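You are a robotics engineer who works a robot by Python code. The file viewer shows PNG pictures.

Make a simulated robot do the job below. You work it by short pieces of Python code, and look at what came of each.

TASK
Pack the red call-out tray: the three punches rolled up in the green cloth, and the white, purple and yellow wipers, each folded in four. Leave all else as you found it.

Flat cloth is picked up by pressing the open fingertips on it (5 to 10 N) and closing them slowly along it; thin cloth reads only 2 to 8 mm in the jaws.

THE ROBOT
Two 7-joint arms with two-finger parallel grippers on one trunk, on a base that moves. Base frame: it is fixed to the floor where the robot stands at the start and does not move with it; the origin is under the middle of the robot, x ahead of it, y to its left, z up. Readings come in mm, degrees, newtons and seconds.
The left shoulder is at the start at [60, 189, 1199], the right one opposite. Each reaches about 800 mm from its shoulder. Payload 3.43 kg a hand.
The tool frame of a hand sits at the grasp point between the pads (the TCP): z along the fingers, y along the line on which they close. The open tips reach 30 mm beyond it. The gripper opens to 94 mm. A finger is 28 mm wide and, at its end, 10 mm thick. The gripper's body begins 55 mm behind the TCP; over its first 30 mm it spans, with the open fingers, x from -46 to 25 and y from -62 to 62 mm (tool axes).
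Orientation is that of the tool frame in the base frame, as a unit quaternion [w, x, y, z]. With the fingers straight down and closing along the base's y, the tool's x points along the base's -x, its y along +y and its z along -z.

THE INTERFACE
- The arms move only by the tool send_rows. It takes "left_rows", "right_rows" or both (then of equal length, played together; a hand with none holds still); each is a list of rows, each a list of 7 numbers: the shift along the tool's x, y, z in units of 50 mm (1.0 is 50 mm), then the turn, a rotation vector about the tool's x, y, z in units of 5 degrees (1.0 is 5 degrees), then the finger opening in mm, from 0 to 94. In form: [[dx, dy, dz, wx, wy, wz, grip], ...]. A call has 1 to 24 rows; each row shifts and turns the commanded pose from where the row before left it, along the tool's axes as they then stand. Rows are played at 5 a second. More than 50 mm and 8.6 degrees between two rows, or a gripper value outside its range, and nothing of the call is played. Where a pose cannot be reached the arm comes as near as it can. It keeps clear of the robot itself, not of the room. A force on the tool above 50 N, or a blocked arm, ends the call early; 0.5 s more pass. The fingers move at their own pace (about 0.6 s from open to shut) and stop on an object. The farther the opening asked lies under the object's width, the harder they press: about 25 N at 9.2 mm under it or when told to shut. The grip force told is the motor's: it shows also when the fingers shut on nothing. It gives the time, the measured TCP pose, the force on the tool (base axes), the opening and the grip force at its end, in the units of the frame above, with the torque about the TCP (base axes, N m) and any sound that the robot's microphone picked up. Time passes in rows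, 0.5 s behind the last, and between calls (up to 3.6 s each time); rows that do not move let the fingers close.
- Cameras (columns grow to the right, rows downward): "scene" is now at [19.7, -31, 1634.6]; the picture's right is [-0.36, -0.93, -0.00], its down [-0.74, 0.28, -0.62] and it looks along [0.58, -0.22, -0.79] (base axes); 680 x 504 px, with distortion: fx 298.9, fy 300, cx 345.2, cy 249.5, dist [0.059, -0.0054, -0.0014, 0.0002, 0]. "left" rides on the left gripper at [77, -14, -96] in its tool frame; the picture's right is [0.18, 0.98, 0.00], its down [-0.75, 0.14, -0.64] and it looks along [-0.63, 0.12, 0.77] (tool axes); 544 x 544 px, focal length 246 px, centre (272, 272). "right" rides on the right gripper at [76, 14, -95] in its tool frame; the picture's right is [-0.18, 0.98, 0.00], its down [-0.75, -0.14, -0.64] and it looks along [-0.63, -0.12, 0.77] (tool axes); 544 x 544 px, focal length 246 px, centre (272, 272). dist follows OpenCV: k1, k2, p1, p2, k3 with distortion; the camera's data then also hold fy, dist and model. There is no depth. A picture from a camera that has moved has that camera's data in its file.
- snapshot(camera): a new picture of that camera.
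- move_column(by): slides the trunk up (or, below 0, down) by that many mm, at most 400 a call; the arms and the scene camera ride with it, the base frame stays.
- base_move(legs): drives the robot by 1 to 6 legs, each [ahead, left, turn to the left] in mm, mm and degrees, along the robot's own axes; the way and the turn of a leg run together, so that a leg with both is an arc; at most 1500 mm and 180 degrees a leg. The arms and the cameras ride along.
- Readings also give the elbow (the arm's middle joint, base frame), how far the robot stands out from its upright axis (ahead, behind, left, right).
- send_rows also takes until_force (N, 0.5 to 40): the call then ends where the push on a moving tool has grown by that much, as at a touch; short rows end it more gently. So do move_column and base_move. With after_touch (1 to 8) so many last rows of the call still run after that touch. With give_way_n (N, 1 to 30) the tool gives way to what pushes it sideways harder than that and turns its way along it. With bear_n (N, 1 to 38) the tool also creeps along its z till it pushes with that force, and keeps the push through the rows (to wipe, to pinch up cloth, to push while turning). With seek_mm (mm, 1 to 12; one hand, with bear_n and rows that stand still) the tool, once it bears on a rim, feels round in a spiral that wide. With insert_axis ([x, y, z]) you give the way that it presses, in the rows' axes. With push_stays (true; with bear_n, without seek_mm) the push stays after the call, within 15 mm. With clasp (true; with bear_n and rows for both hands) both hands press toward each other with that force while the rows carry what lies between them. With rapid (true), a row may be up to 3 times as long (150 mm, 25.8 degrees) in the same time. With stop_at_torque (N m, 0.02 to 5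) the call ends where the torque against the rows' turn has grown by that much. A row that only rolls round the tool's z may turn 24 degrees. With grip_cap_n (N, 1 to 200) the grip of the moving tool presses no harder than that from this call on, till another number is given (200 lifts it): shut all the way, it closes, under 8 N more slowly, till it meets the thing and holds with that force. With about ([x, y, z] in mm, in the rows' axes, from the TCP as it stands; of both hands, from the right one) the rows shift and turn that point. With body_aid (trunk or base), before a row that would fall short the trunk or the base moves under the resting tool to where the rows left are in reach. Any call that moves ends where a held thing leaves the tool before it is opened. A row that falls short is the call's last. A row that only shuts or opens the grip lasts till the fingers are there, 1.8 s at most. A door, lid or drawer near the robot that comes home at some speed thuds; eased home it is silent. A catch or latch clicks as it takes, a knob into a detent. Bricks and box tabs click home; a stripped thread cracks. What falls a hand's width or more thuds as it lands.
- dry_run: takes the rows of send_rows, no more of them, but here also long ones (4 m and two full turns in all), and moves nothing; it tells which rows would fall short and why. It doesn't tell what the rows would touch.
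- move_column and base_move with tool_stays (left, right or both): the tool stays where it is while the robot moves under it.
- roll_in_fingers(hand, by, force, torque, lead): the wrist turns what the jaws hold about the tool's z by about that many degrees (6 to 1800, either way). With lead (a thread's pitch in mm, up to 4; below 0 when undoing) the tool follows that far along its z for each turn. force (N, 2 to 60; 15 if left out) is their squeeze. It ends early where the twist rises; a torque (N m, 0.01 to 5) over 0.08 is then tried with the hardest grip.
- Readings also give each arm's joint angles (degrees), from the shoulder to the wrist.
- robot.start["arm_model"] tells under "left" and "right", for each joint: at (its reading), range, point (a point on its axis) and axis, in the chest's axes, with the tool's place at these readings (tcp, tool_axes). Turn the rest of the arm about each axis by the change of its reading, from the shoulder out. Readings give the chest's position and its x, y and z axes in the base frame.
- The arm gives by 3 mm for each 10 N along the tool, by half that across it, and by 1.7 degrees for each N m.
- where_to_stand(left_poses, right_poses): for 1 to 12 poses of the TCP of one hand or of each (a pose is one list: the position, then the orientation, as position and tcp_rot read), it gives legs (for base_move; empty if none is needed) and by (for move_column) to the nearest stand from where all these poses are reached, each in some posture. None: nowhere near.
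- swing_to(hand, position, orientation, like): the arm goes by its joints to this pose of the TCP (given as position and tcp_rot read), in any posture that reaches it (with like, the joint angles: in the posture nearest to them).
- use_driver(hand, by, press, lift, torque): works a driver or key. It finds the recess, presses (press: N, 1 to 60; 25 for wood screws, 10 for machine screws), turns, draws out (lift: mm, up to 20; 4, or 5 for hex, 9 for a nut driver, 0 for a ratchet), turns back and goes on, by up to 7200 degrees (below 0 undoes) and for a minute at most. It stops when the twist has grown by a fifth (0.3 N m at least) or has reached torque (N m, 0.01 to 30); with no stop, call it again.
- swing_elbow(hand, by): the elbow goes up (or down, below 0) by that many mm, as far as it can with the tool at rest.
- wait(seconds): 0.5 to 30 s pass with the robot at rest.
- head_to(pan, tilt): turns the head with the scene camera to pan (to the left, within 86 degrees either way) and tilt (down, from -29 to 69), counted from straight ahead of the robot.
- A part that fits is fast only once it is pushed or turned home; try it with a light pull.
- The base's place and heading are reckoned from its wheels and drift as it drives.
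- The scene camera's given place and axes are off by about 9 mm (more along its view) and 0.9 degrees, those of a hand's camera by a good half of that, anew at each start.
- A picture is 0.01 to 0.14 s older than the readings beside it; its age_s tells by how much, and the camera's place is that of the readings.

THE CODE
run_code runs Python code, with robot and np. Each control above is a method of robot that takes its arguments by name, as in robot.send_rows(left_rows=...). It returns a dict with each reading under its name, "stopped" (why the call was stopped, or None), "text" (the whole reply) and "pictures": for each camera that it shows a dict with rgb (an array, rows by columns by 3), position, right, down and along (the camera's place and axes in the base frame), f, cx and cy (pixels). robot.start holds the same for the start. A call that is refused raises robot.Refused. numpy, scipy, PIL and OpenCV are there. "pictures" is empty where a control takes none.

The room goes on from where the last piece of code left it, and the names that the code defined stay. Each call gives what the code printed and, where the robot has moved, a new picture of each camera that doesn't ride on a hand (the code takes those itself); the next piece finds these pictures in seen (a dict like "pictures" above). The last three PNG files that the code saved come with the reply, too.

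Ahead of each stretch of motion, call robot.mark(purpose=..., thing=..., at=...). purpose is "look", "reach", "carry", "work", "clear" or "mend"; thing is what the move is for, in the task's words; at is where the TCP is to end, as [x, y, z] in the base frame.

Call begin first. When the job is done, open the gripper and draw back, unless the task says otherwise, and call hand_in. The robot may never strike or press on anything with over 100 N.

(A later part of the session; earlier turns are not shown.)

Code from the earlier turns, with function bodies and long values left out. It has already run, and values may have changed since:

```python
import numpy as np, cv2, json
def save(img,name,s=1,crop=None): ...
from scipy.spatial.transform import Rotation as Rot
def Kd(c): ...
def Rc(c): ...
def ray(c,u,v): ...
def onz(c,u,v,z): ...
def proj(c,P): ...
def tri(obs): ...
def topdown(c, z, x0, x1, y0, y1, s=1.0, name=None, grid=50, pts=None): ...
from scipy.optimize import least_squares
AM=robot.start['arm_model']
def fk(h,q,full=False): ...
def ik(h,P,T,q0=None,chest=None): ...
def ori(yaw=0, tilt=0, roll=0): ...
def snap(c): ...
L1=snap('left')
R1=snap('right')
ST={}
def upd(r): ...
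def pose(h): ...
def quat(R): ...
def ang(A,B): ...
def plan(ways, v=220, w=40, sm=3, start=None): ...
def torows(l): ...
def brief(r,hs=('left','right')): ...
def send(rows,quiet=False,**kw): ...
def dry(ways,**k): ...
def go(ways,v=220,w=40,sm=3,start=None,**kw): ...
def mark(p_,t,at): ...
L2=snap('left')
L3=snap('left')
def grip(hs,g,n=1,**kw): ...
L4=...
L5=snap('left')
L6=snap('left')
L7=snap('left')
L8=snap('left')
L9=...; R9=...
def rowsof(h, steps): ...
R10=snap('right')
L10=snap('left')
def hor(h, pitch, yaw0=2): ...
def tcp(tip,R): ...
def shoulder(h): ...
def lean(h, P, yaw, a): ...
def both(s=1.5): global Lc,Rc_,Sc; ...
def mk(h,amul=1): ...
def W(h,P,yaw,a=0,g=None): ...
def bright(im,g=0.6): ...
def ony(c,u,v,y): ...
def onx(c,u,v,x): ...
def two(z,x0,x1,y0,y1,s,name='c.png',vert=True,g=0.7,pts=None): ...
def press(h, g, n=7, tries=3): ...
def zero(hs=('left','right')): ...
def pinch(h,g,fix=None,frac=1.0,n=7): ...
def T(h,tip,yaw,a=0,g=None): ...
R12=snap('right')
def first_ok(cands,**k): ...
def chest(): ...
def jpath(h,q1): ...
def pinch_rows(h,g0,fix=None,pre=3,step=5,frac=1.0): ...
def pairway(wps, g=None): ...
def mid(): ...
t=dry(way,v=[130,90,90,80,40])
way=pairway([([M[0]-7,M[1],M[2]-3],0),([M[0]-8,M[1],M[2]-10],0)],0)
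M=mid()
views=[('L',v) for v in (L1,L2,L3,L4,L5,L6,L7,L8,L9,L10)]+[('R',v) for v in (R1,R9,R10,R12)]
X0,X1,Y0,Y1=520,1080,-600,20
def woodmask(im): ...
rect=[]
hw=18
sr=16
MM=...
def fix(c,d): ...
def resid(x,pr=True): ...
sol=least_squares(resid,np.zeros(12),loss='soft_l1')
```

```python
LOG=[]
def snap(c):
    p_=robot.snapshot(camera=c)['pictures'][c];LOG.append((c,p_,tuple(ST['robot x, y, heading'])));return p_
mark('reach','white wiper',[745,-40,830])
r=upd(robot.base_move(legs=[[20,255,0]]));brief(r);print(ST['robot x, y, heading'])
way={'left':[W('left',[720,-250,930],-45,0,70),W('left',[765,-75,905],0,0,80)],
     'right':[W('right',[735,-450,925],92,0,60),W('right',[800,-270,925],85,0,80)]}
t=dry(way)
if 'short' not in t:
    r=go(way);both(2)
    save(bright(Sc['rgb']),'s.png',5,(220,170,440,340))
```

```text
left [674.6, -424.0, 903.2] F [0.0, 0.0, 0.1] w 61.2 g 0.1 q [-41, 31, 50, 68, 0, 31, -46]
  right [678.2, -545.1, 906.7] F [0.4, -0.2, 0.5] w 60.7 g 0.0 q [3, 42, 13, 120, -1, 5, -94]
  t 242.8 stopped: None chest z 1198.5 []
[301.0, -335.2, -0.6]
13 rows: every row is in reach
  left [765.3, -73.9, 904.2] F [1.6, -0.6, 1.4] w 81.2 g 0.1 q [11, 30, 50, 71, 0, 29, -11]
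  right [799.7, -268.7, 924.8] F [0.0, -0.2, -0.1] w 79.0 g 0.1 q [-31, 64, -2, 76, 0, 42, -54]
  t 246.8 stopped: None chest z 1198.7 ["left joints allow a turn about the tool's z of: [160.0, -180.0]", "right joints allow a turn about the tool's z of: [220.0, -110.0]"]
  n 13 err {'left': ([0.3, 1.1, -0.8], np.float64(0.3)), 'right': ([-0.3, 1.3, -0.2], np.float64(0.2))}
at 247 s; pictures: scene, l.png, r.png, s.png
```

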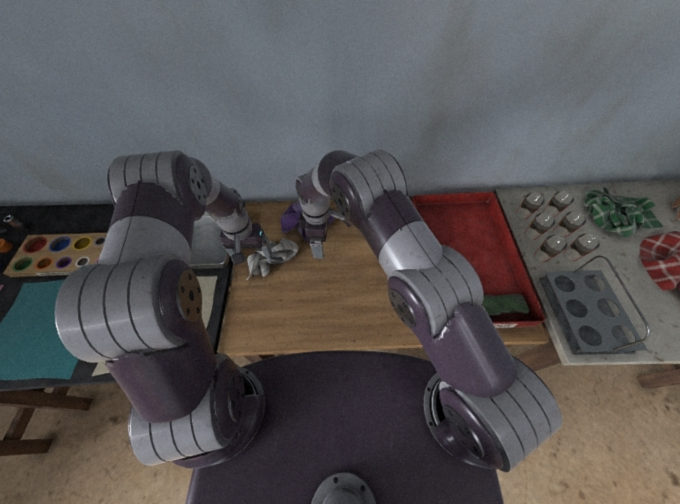

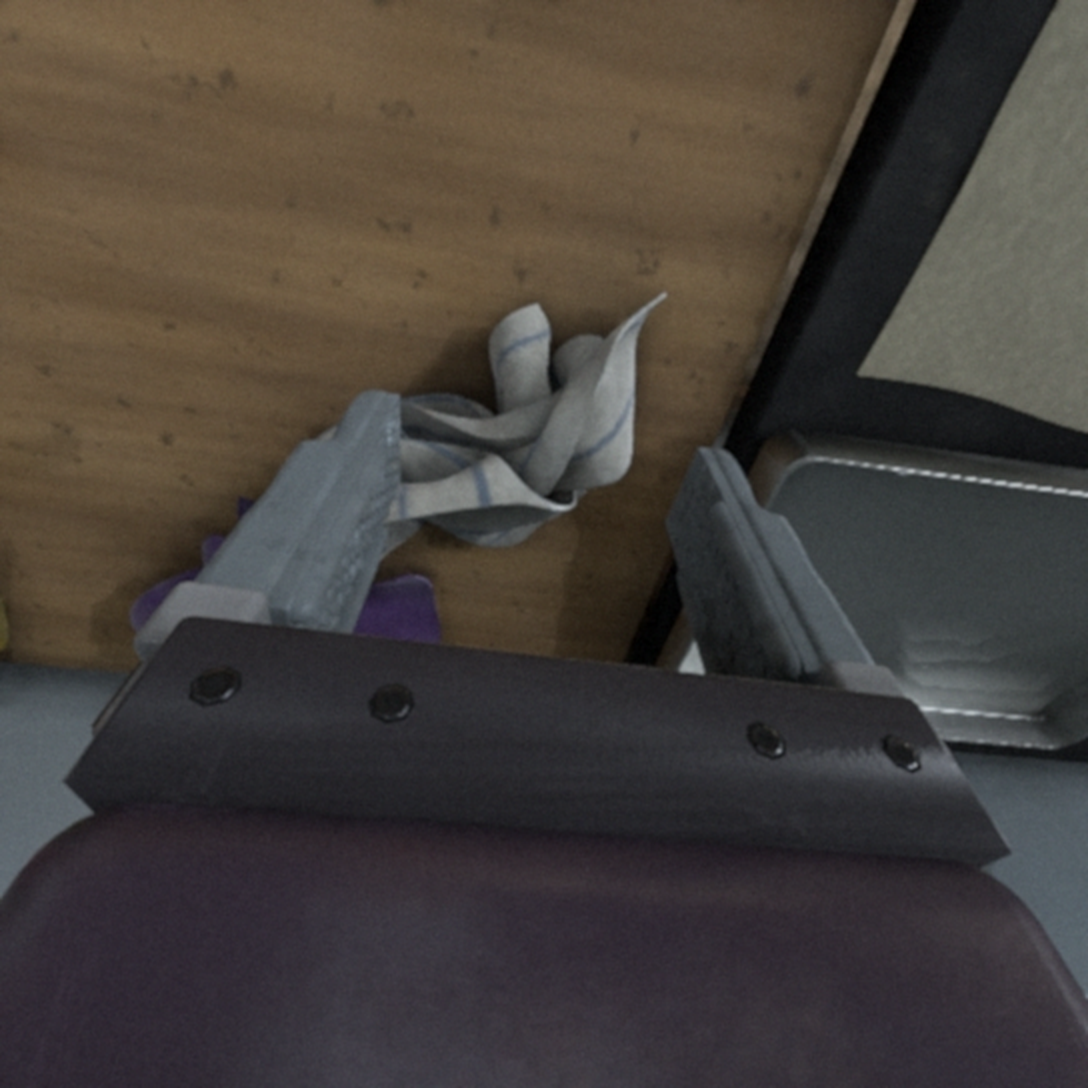

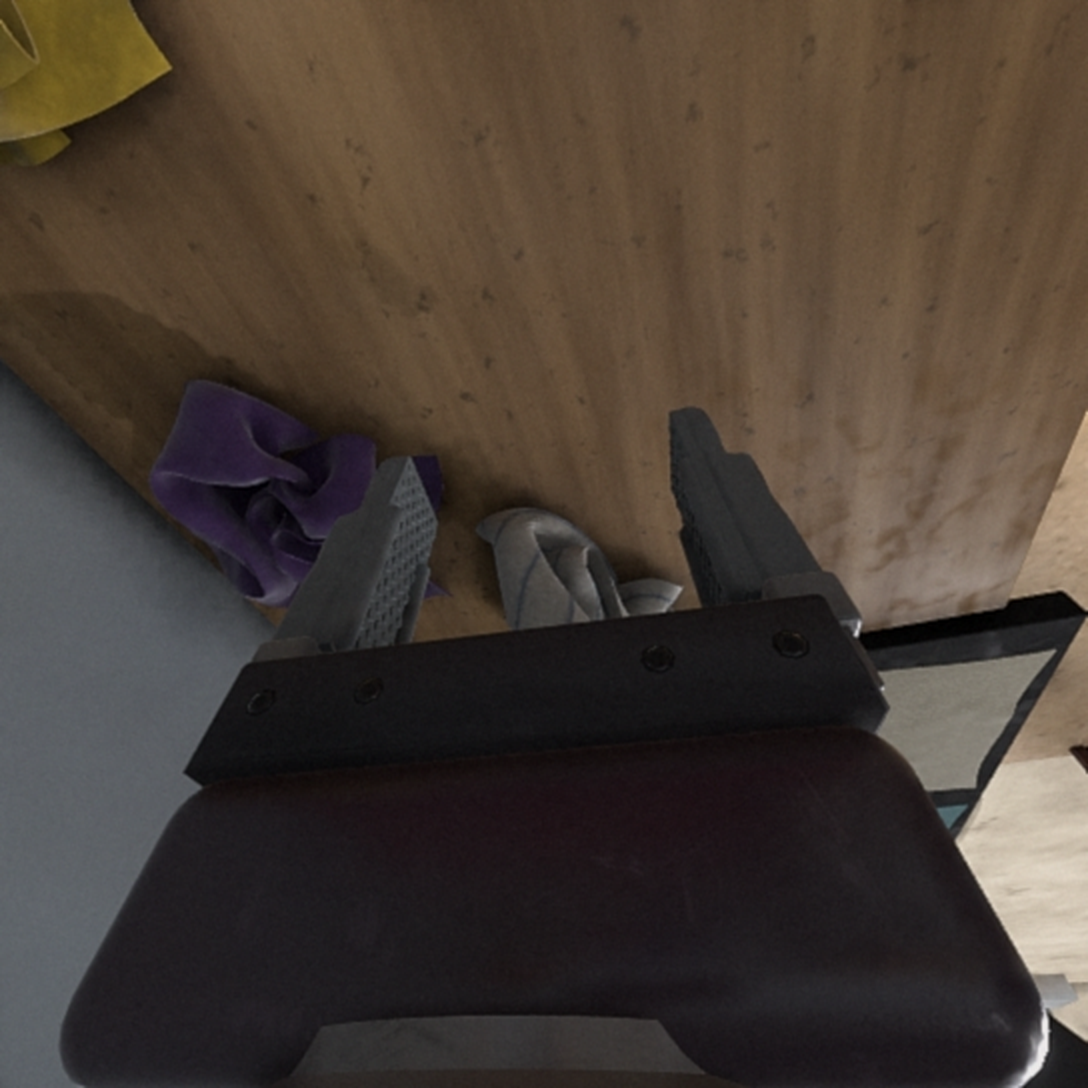

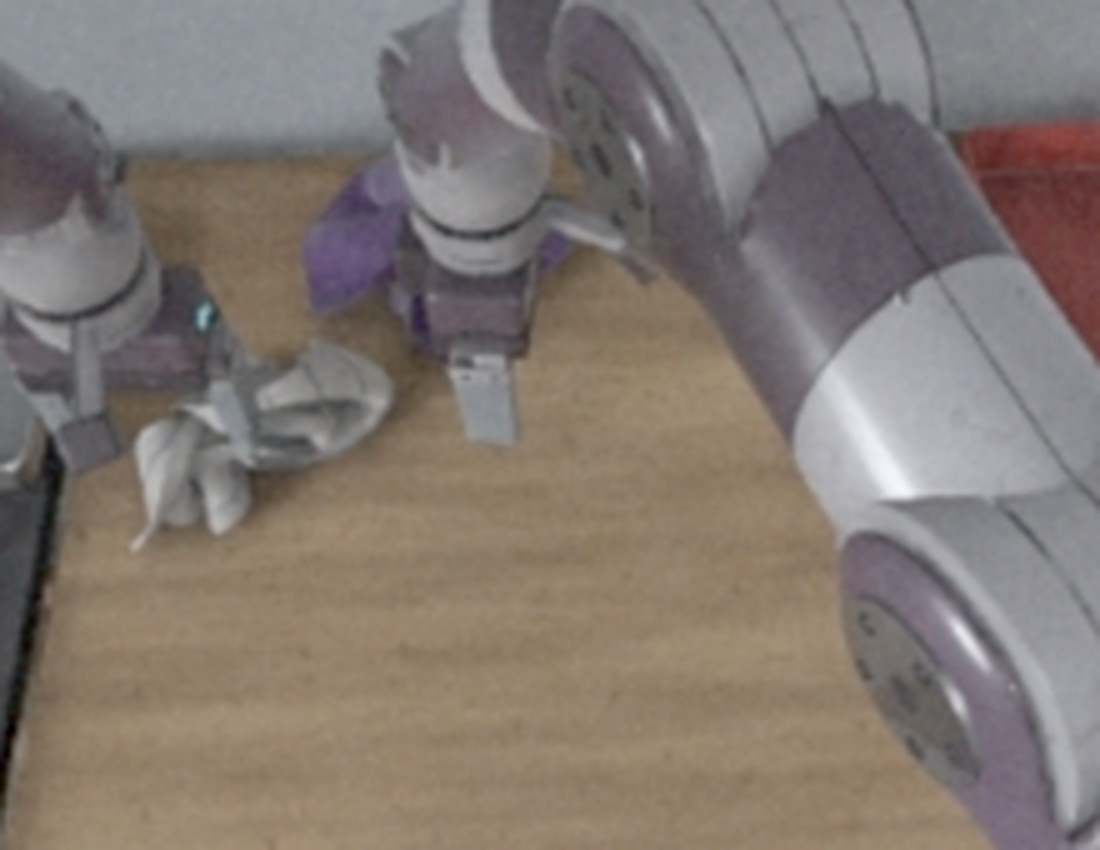

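```python
print(tri([(L1,925/2,425/2),(L2,978/2,603/2)]))
print(tri([(Lc,665/2,295/2),(Sc,220+133/5,170+550/5)]))
print(tri([(Lc,665/2,295/2),(L2,978/2,603/2),(L1,925/2,425/2)]))
print('tip2',tri([(Lc,538/2,304/2),(Rc_,682/2,588/2)]),tri([(L1,853/2,425/2),(L2,868/2,593/2)]))
for z in (780,790,800,810):print(z,onz(Lc,665/2,295/2,z).round(),onz(Lc,630/2,325/2,z).round(),onz(Lc,603/2,365/2,z).round(),onz(Lc,635/2,380/2,z).round())
save(Lc['rgb'],'a.png',7,(190,135,345,285))
save(bright(L2['rgb']),'b.png',8,(380,280,510,370))
```

```text
(array([732. , -32.1, 790.1]), [0.3, 0.3])
(array([724.6, -41.6, 812.6]), [1.8, 1.8])
(array([729.9, -34.9, 792.4]), [2.0, 1.2, 1.2])
tip2 (array([748.1, -80.3, 771.7]), [3.1, 3.1]) (array([744.5, -82.4, 784.2]), [1.3, 1.3])
780 [730. -31. 780.] [744. -42. 780.] [762. -49. 780.] [766. -33. 780.]
790 [728. -34. 790.] [741. -44. 790.] [759. -51. 790.] [763. -35. 790.]
800 [726. -37. 800.] [739. -46. 800.] [756. -52. 800.] [759. -38. 800.]
810 [725. -39. 810.] [736. -48. 810.] [752. -54. 810.] [756. -40. 810.]
at 247 s; pictures: a.png, b.png
```

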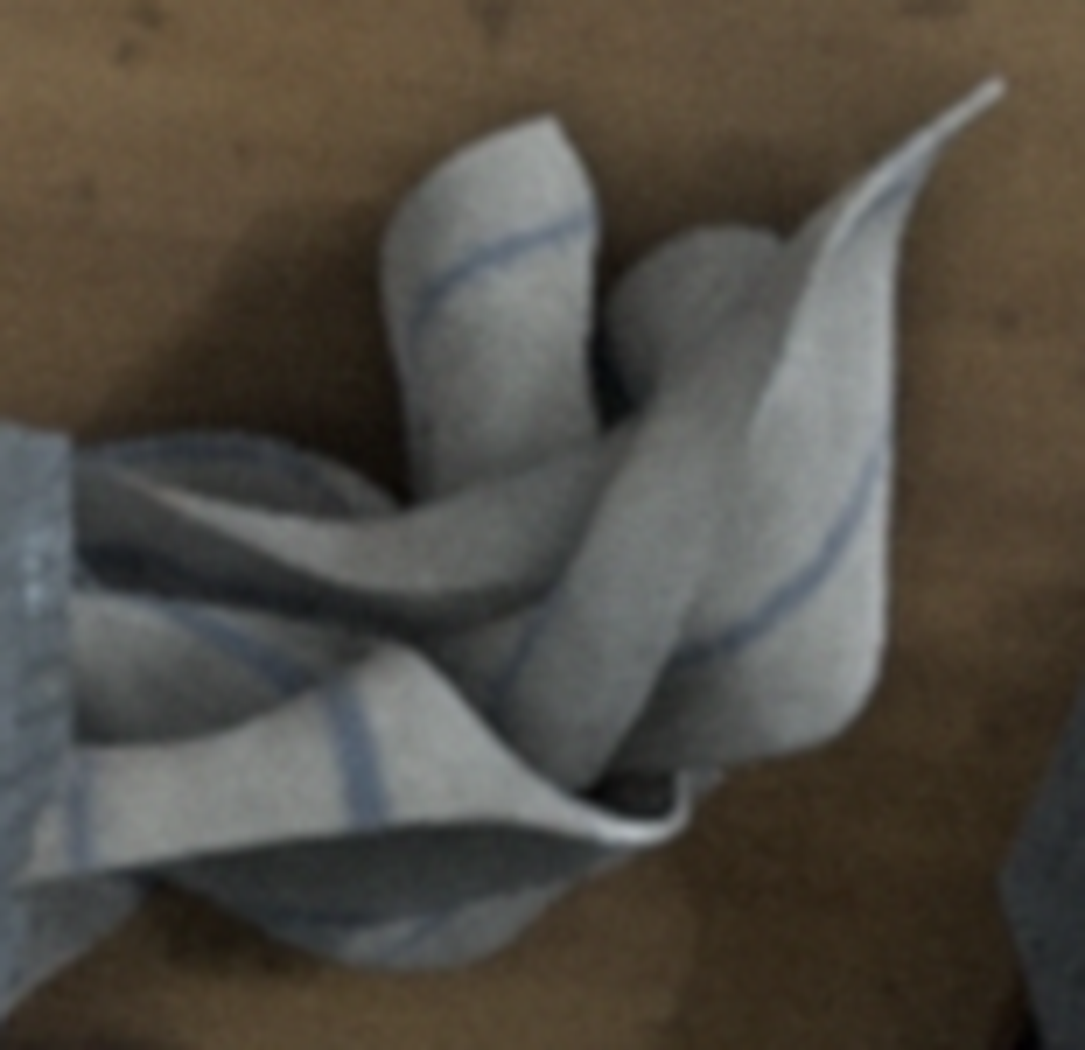

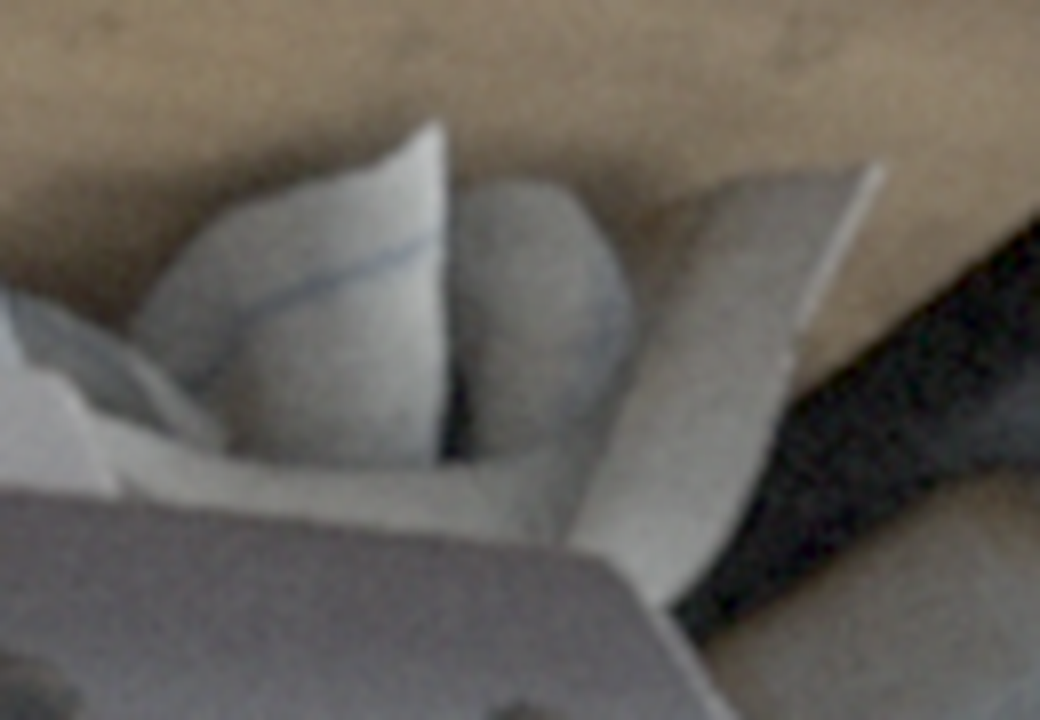

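```python
mark('reach','white wiper, first corner',[735,-40,812])
way={'left':[W('left',[735,-40,858],-32,0,34),W('left',[735,-40,835],-32,0,30)]}
t=dry(way,v=[150,100])
if 'short' not in t:
    r=go(way,v=[150,100]);both(2)
```

```text
8 rows: every row is in reach
  left [734.7, -40.1, 835.5] F [1.2, -0.2, 1.2] w 31.2 g 0.1 q [17, 38, 53, 68, 0, 20, -48]
  t 248.7 stopped: None chest z 1198.7 ["left joints allow a turn about the tool's z of: [120.0, -220.0]"]
  n 8 err {'left': ([-0.3, -0.1, 0.5], np.float64(0.2))}
at 249 s; pictures: scene, l.png, r.png
```

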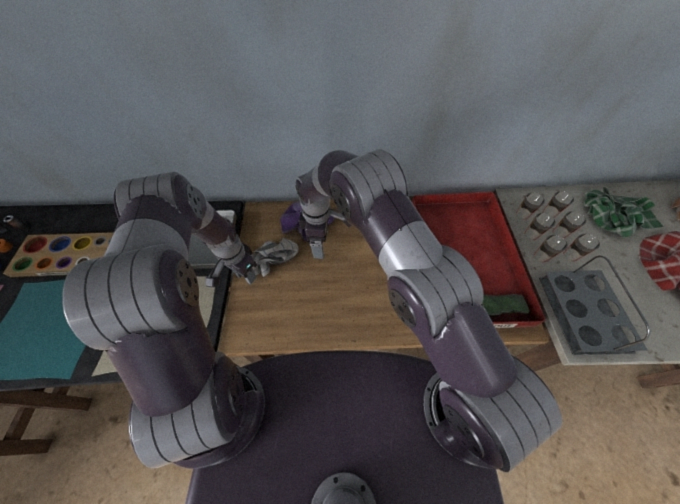

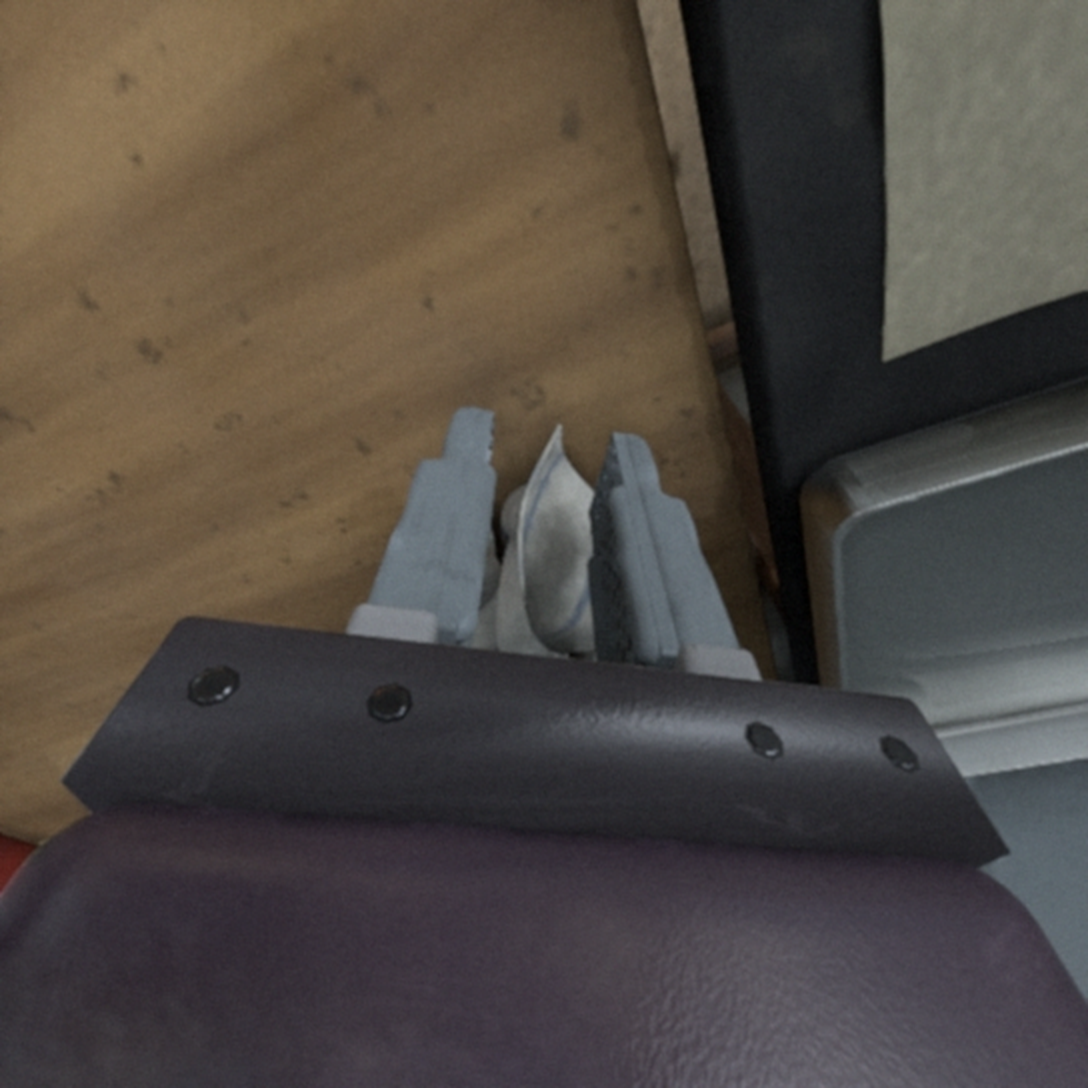

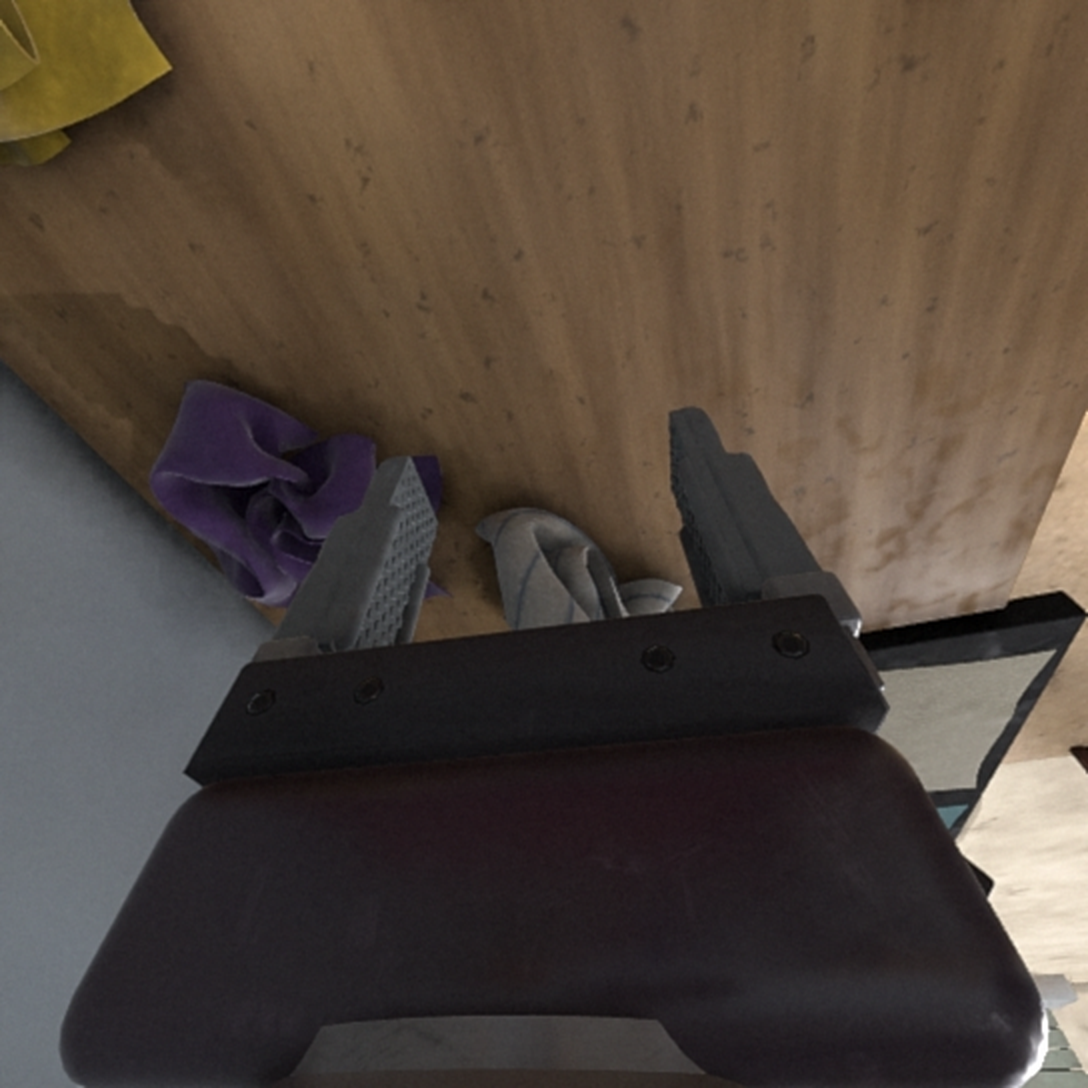

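```python
r=go({'left':[W('left',[736,-41,812.5],-32,0,28)]},v=70,sm=2)
r=grip('left',[14,0])
if ST['left_gripper_width']>0.5:
    mark('work','white wiper: let it hang out',[740,-270,1160])
    way={'left':[W('left',[730,-60,940],-32,0,0),W('left',[735,-170,1090],-40,12,0),W('left',[750,-270,1165],-45,25,0)],
         'right':[(np.array([760,-400,940]),ori(80,12),70),(np.array([700,-490,960]),ori(72,35),60),(np.array([660,-510,965]),ori(68,55),50)]}
    t=dry(way,v=180)
    if 'short' not in t:
        r=go(way,v=180)
    both(2)
    save(bright(Sc['rgb']),'s.png',5,(240,130,420,330))
```

```text
left [736.8, -40.7, 812.5] F [1.2, -0.6, 1.2] w 28.2 g 0.2 q [16, 43, 53, 65, 0, 19, -48]
  t 249.7 stopped: None chest z 1198.7 ["left joints allow a turn about the tool's z of: [120.0, -220.0]"]
  n 3 err {'left': ([0.8, 0.3, 0.0], np.float64(0.2))}
  left [736.3, -41.1, 812.7] F [0.9, -0.5, 0.9] w 6.6 g 4.8 q [16, 43, 53, 65, 0, 19, -49]
  t 259.9 stopped: None chest z 1198.7 ["left joints allow a turn about the tool's z of: [120.0, -220.0]"]
15 rows: every row is in reach
  left [749.9, -270.1, 1164.1] F [1.1, -0.3, 1.1] w 6.6 g 5.4 q [-17, -14, 43, 95, -1, 30, -27]
  right [660.2, -510.2, 964.9] F [-4.5, 1.3, -2.5] w 49.7 g 0.1 q [30, 17, 61, 96, 78, 55, -173]
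  t 264.1 stopped: None chest z 1200.8 ["left joints allow a turn about the tool's z of: [140.0, -200.0]", "right joints allow a turn about the tool's z of: [360.0, 0.0]"]
  n 15 err {'left': ([-0.1, -0.1, -0.9], np.float64(0.4)), 'right': ([0.2, -0.2, -0.1], np.float64(1.2))}
at 266 s; pictures: scene, l.png, r.png, s.png
```

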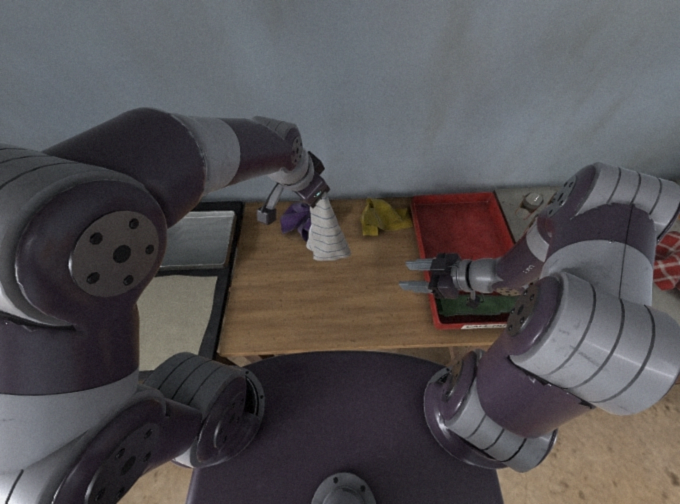

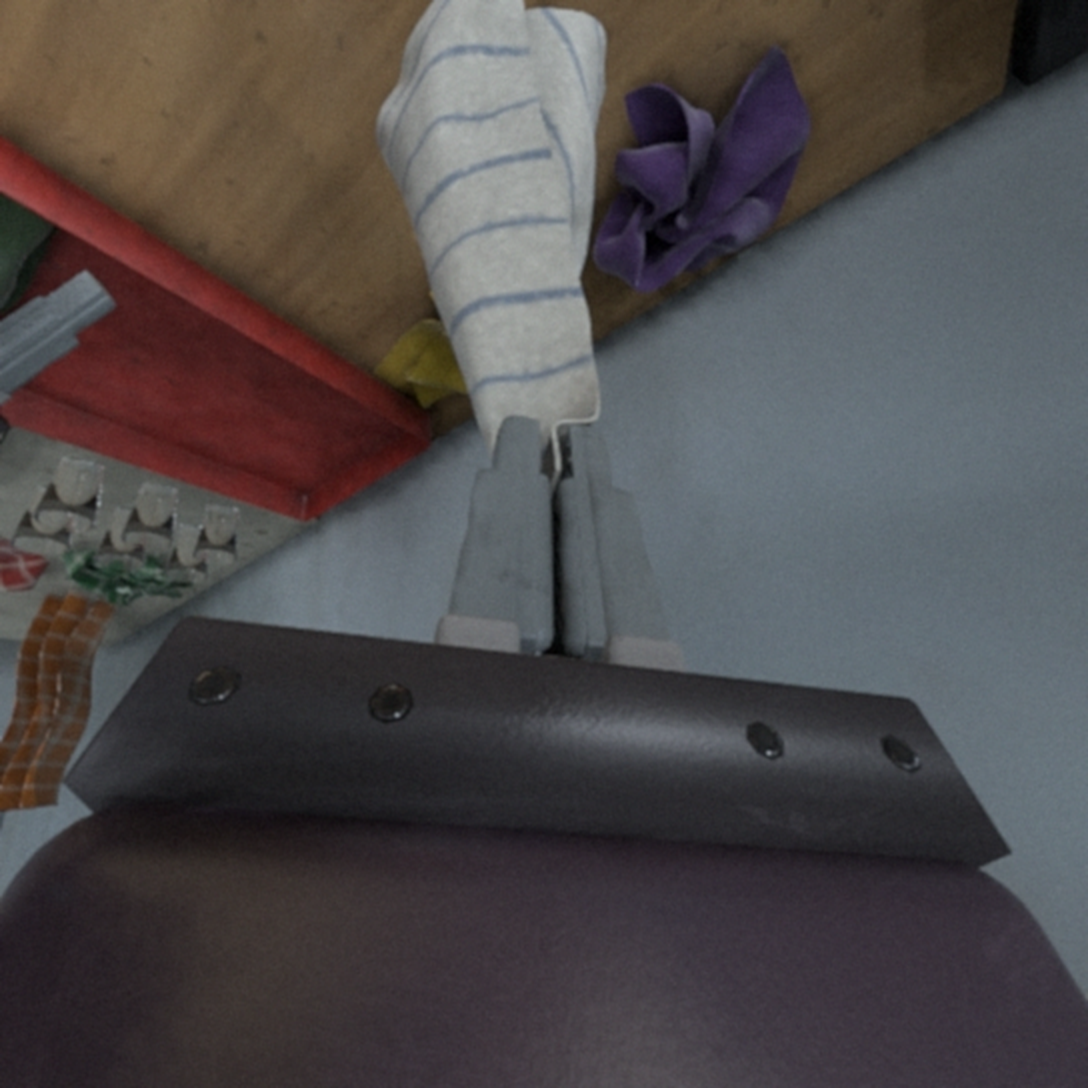

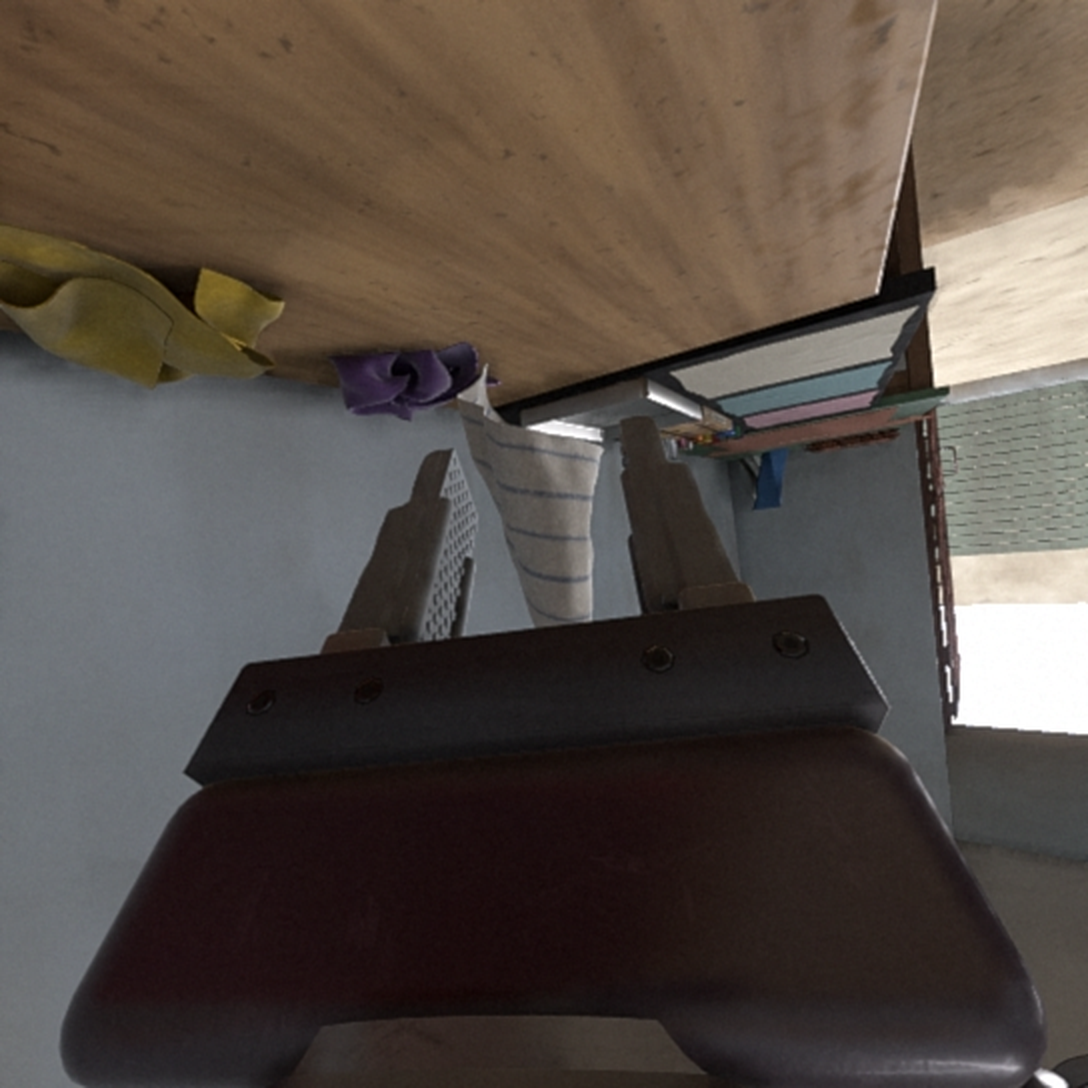

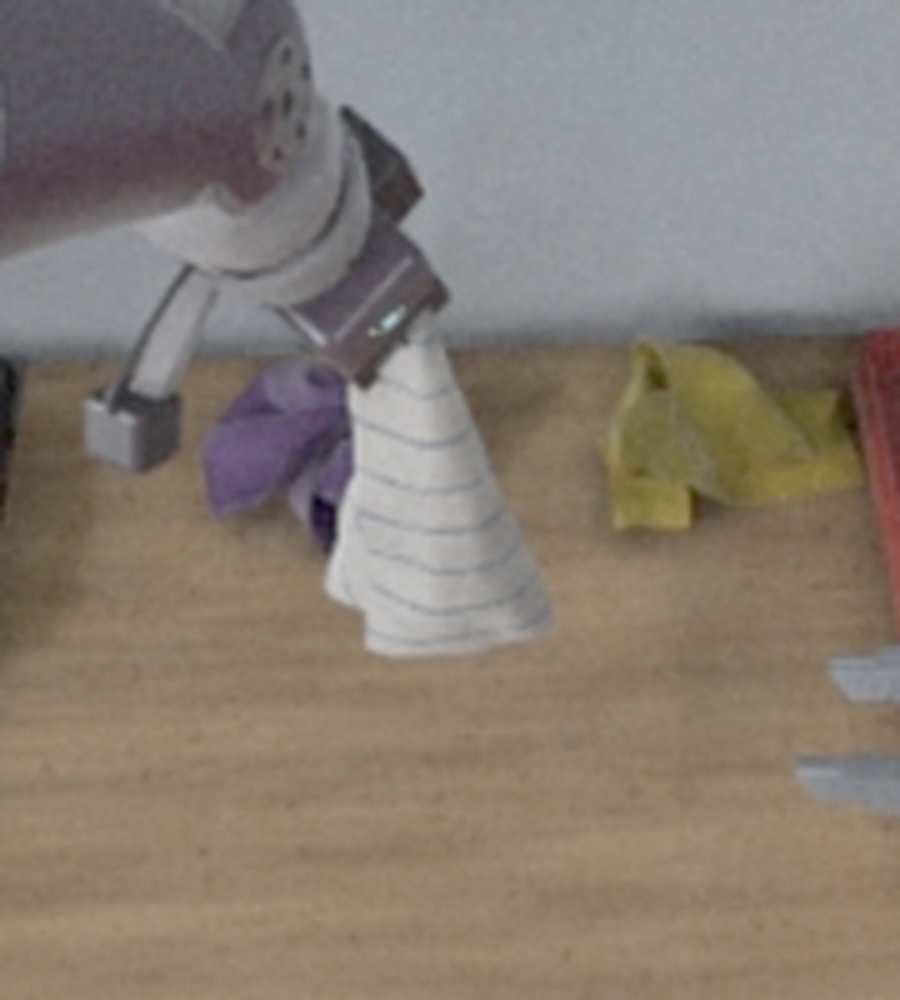

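```python
sp=lambda x,y:(240+x/5,130+y/5)
print('near corner',tri([(Sc,*sp(367,650)),(Rc_,601/2,446/2)]),tri([(Sc,*sp(367,650)),(Lc,521/2,-4)]))
print('stripe6 end',tri([(Sc,*sp(364,597)),(Lc,528/2,52/2)]),tri([(Sc,*sp(362,553)),(Lc,538/2,102/2)]),tri([(Sc,*sp(360,518)),(Lc,550/2,153/2)]))
print('right bulge',tri([(Sc,*sp(550,625)),(Lc,380/2,115/2)]))
print('left bulge',tri([(Sc,*sp(330,590)),(Lc,602/2,25/2)]))
for y in (-250,-280,-310): print(ony(Rc_,486/2,366/2,y).round(),ony(Rc_,458/2,397/2,y).round(),ony(Rc_,601/2,446/2,y).round())
P,R=pose('left');print('left tip',P+30*R[:,2])
save(np.rot90(bright(Rc_['rgb'],.7),2),'a.png',7,(544-320,544-320,544-210,544-170))
save(Lc['rgb'],'b.png',4,(170,0,330,250))
```

```text
near corner (array([ 737.4, -252.7,  911.8]), [1.4, 1.4]) (array([ 754.9, -245.3,  874.8]), [3.4, 3.4])
stripe6 end (array([ 755.7, -248.9,  930.7]), [3.5, 3.5]) (array([ 758.9, -250.8,  967.8]), [4.3, 4.3]) (array([ 766.7, -252.4,  989.4]), [3.5, 3.5])
right bulge (array([ 756.6, -344.6,  880.3]), [15.1, 15.1])
left bulge (array([ 783.6, -220.9,  891.6]), [6.9, 6.9])
[ 834. -250.  824.] [ 868. -250.  842.] [ 740. -250.  912.]
[ 815. -280.  835.] [ 847. -280.  852.] [ 728. -280.  916.]
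[ 796. -310.  846.] [ 825. -310.  861.] [ 717. -310.  920.]
left tip [ 762.11864939 -273.8087076  1136.95317523]
at 266 s; pictures: a.png, b.png
```

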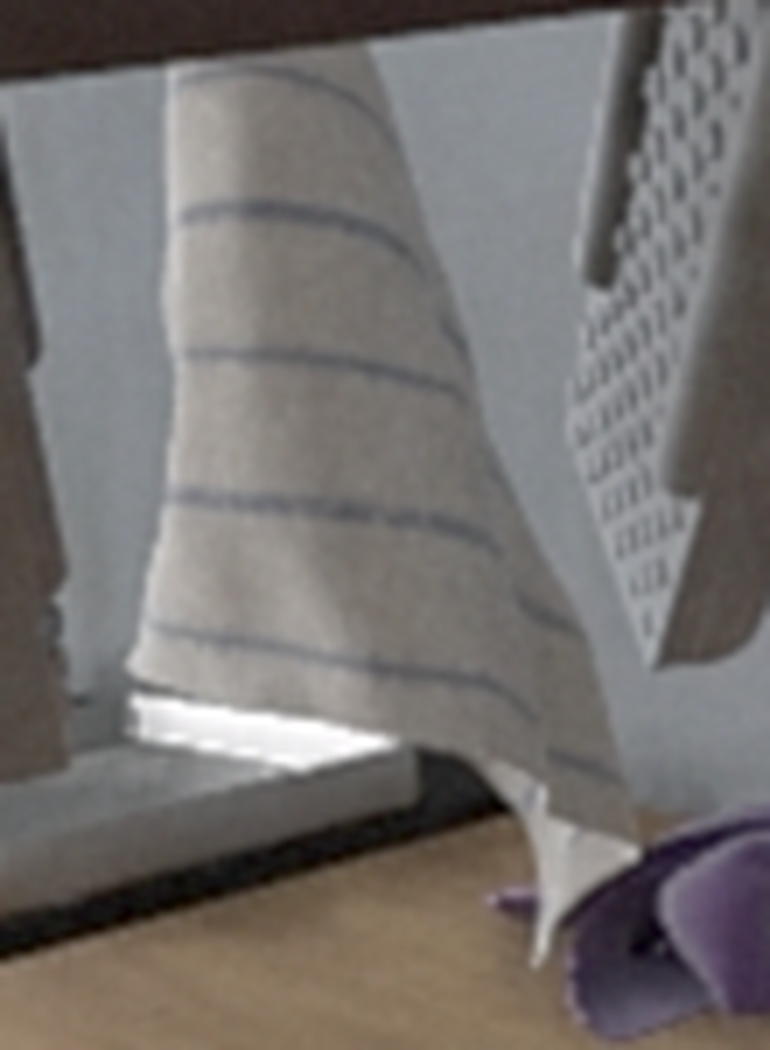

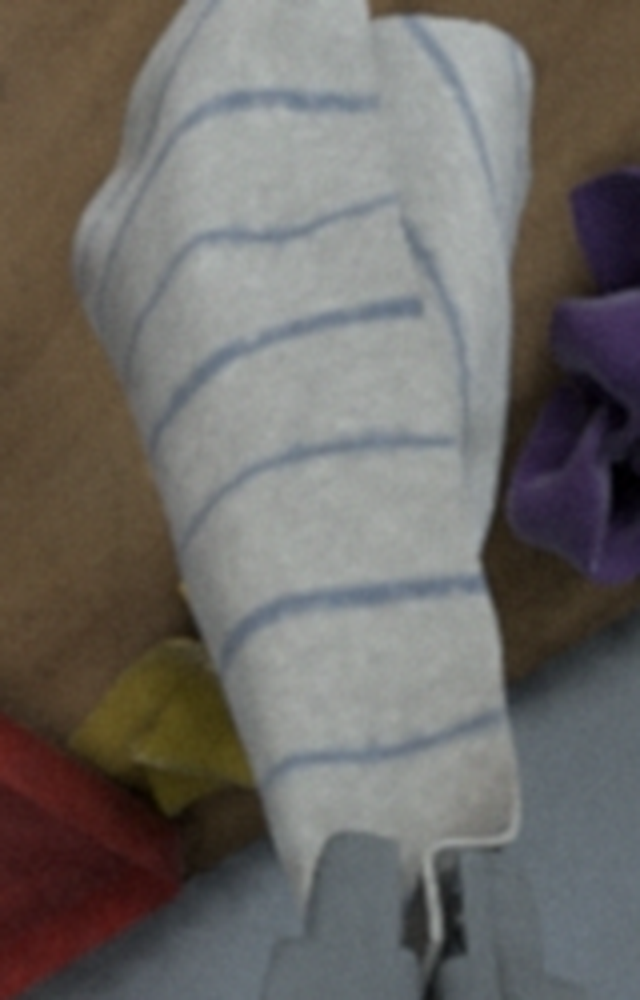

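```python
both(2)
save(Sc['rgb'],'s.png',2)
print(pose('left'),pose('right'))
```

```text
(array([ 749.9, -270.1, 1164.1]), array([[-0.62887512,  0.66229323,  0.40728831],
       [ 0.68053002,  0.72221611, -0.12362359],
       [-0.37602524,  0.19942812, -0.90489416]])) (array([ 660.2, -510.2,  964.9]), array([[-0.21924756, -0.92702415,  0.30423139],
       [-0.5480169 ,  0.37499125,  0.7477025 ],
       [-0.80722239, -0.00279199, -0.59024082]]))
at 267 s; pictures: l.png, r.png, s.png
```

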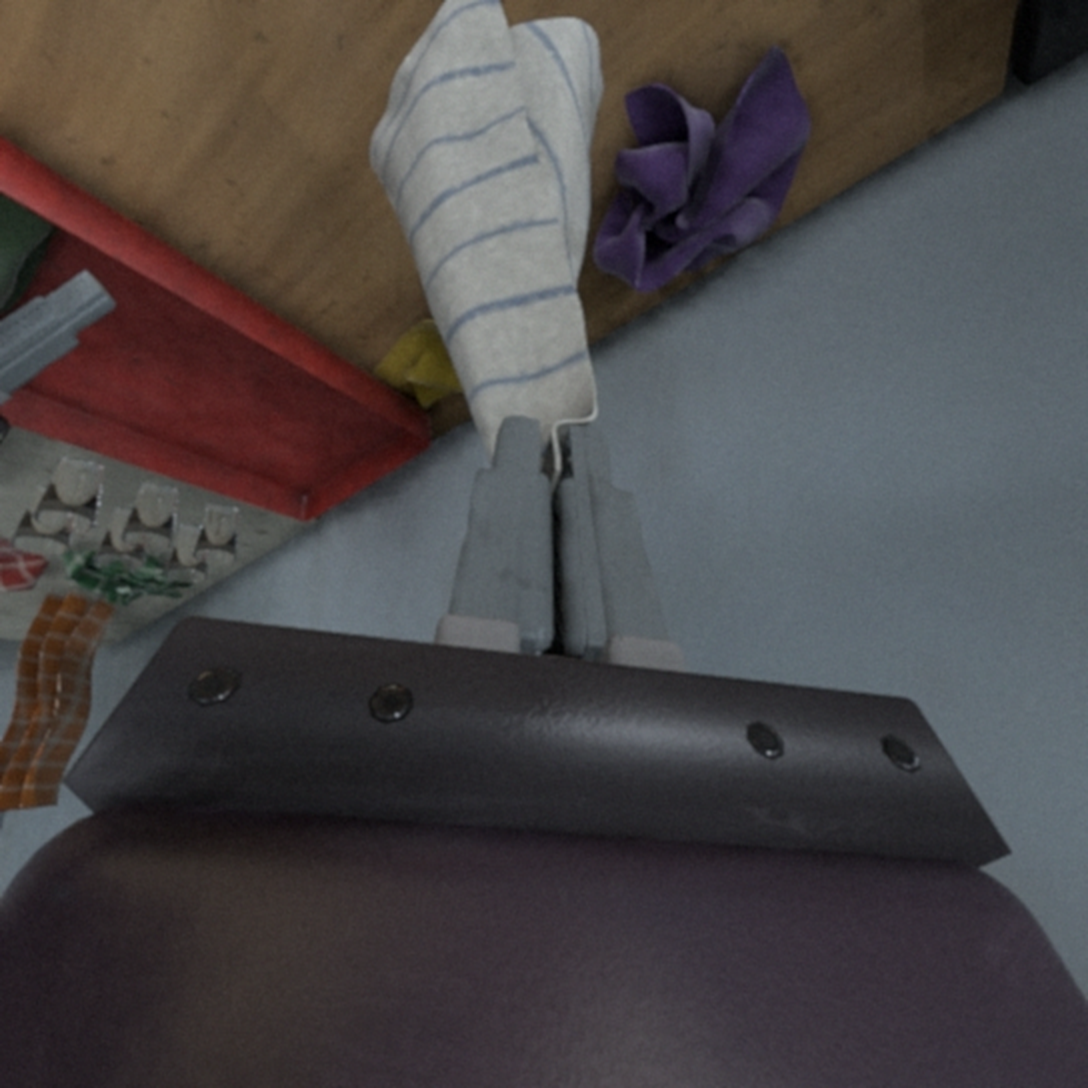

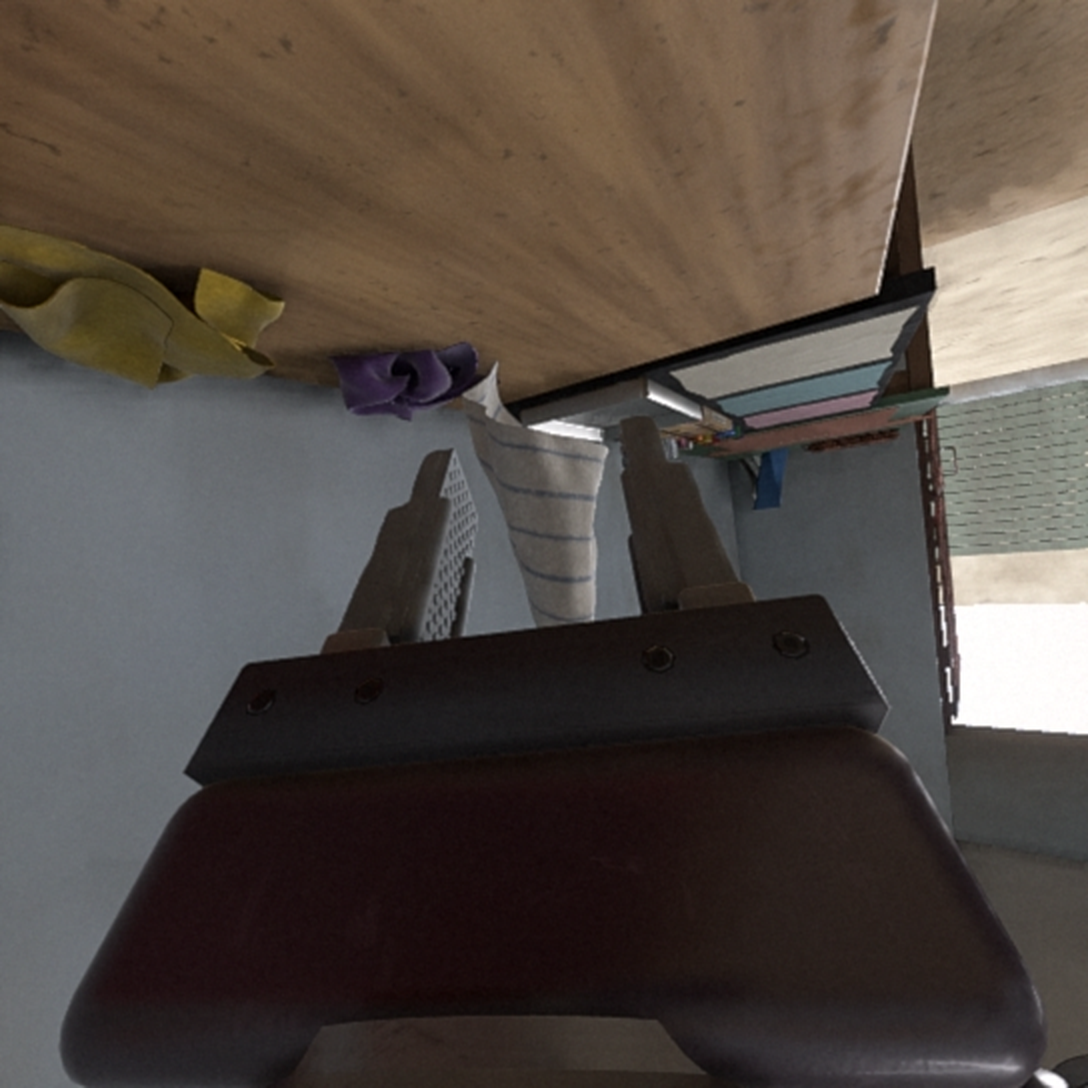

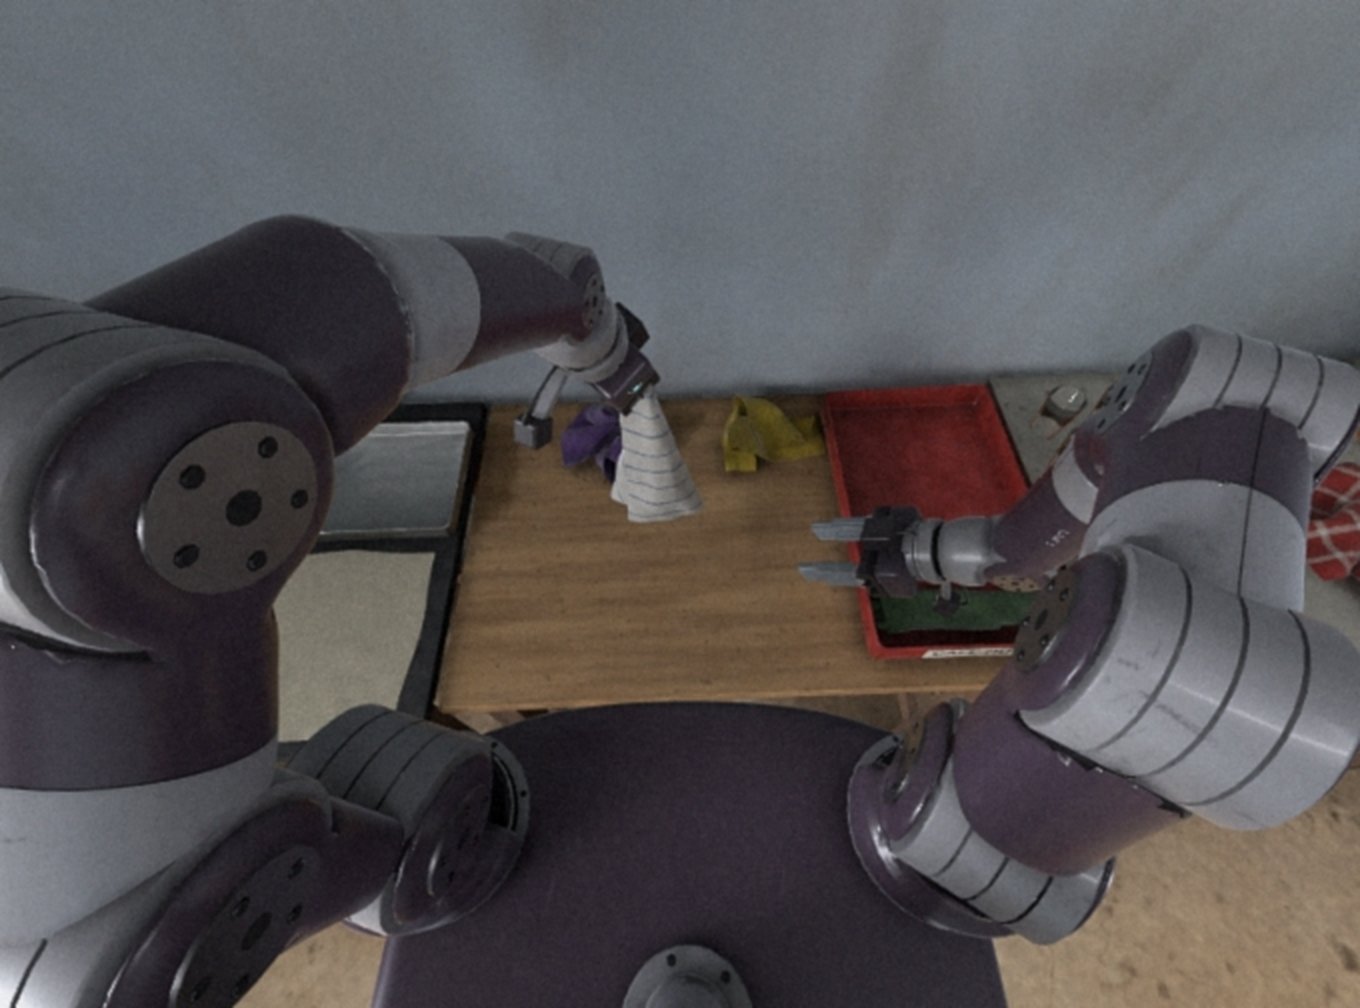

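```python
P0=pose('left')[0]
P1=np.array([750,-275,1190.])
w_={'left':[W('left',(P0+P1)/2,22,25),W('left',P1,90,25)]}
t=dry(w_,w=42)
print(ik('left',P1,w_['left'][-1][1],np.array([-17,-14,43,95,-1,30,100.]),chest()))
for tilt in (55,70,85):
  for d in (0,100):
    R=ori(36,tilt);P=np.array([735,-290,935.])-d*R[:,2]
    print(tilt,d,ik('right',P,R,np.array([30,0,50,100,0,-60,-60.]),chest()))
print(AM['right']['range'])
```

```text
19 rows: every row is in reach
(array([-1.830e+01, -1.290e+01,  4.040e+01,  9.240e+01, -1.000e-01,
        3.510e+01,  1.084e+02]), 0.0)
55 0 (array([-30.1,  27. ,  57.9,  94.3,  -6. , -54.2,   0.2]), 0.0)
55 100 (array([-27.6,   7.5,  61.8, 116.1,  -8. , -60.4,  -0.8]), 0.0)
70 0 (array([-29.5,  33.3,  64.7,  87.7,  -6.3, -75.6,  -0.6]), 0.0)
70 100 (array([-25.6,  17.3,  76.7, 103.7,  -9.8, -87.3,  -3.1]), 0.0)
85 0 (array([-29.2,  44.1,  67.3,  78. ,  -6.8, -94.3,  -1. ]), 0.0)
85 100 (array([ -24.3,   36.2,   82.7,   85.2,  -12.3, -108.5,   -4.9]), 0.0)
[[-129.0, 129.0], [-18.0, 155.0], [-26.0, 95.0], [2.0, 147.0], [-164.0, 164.0], [-115.0, 55.0], [-172.0, 172.0]]
at 267 s; pictures: scene
```

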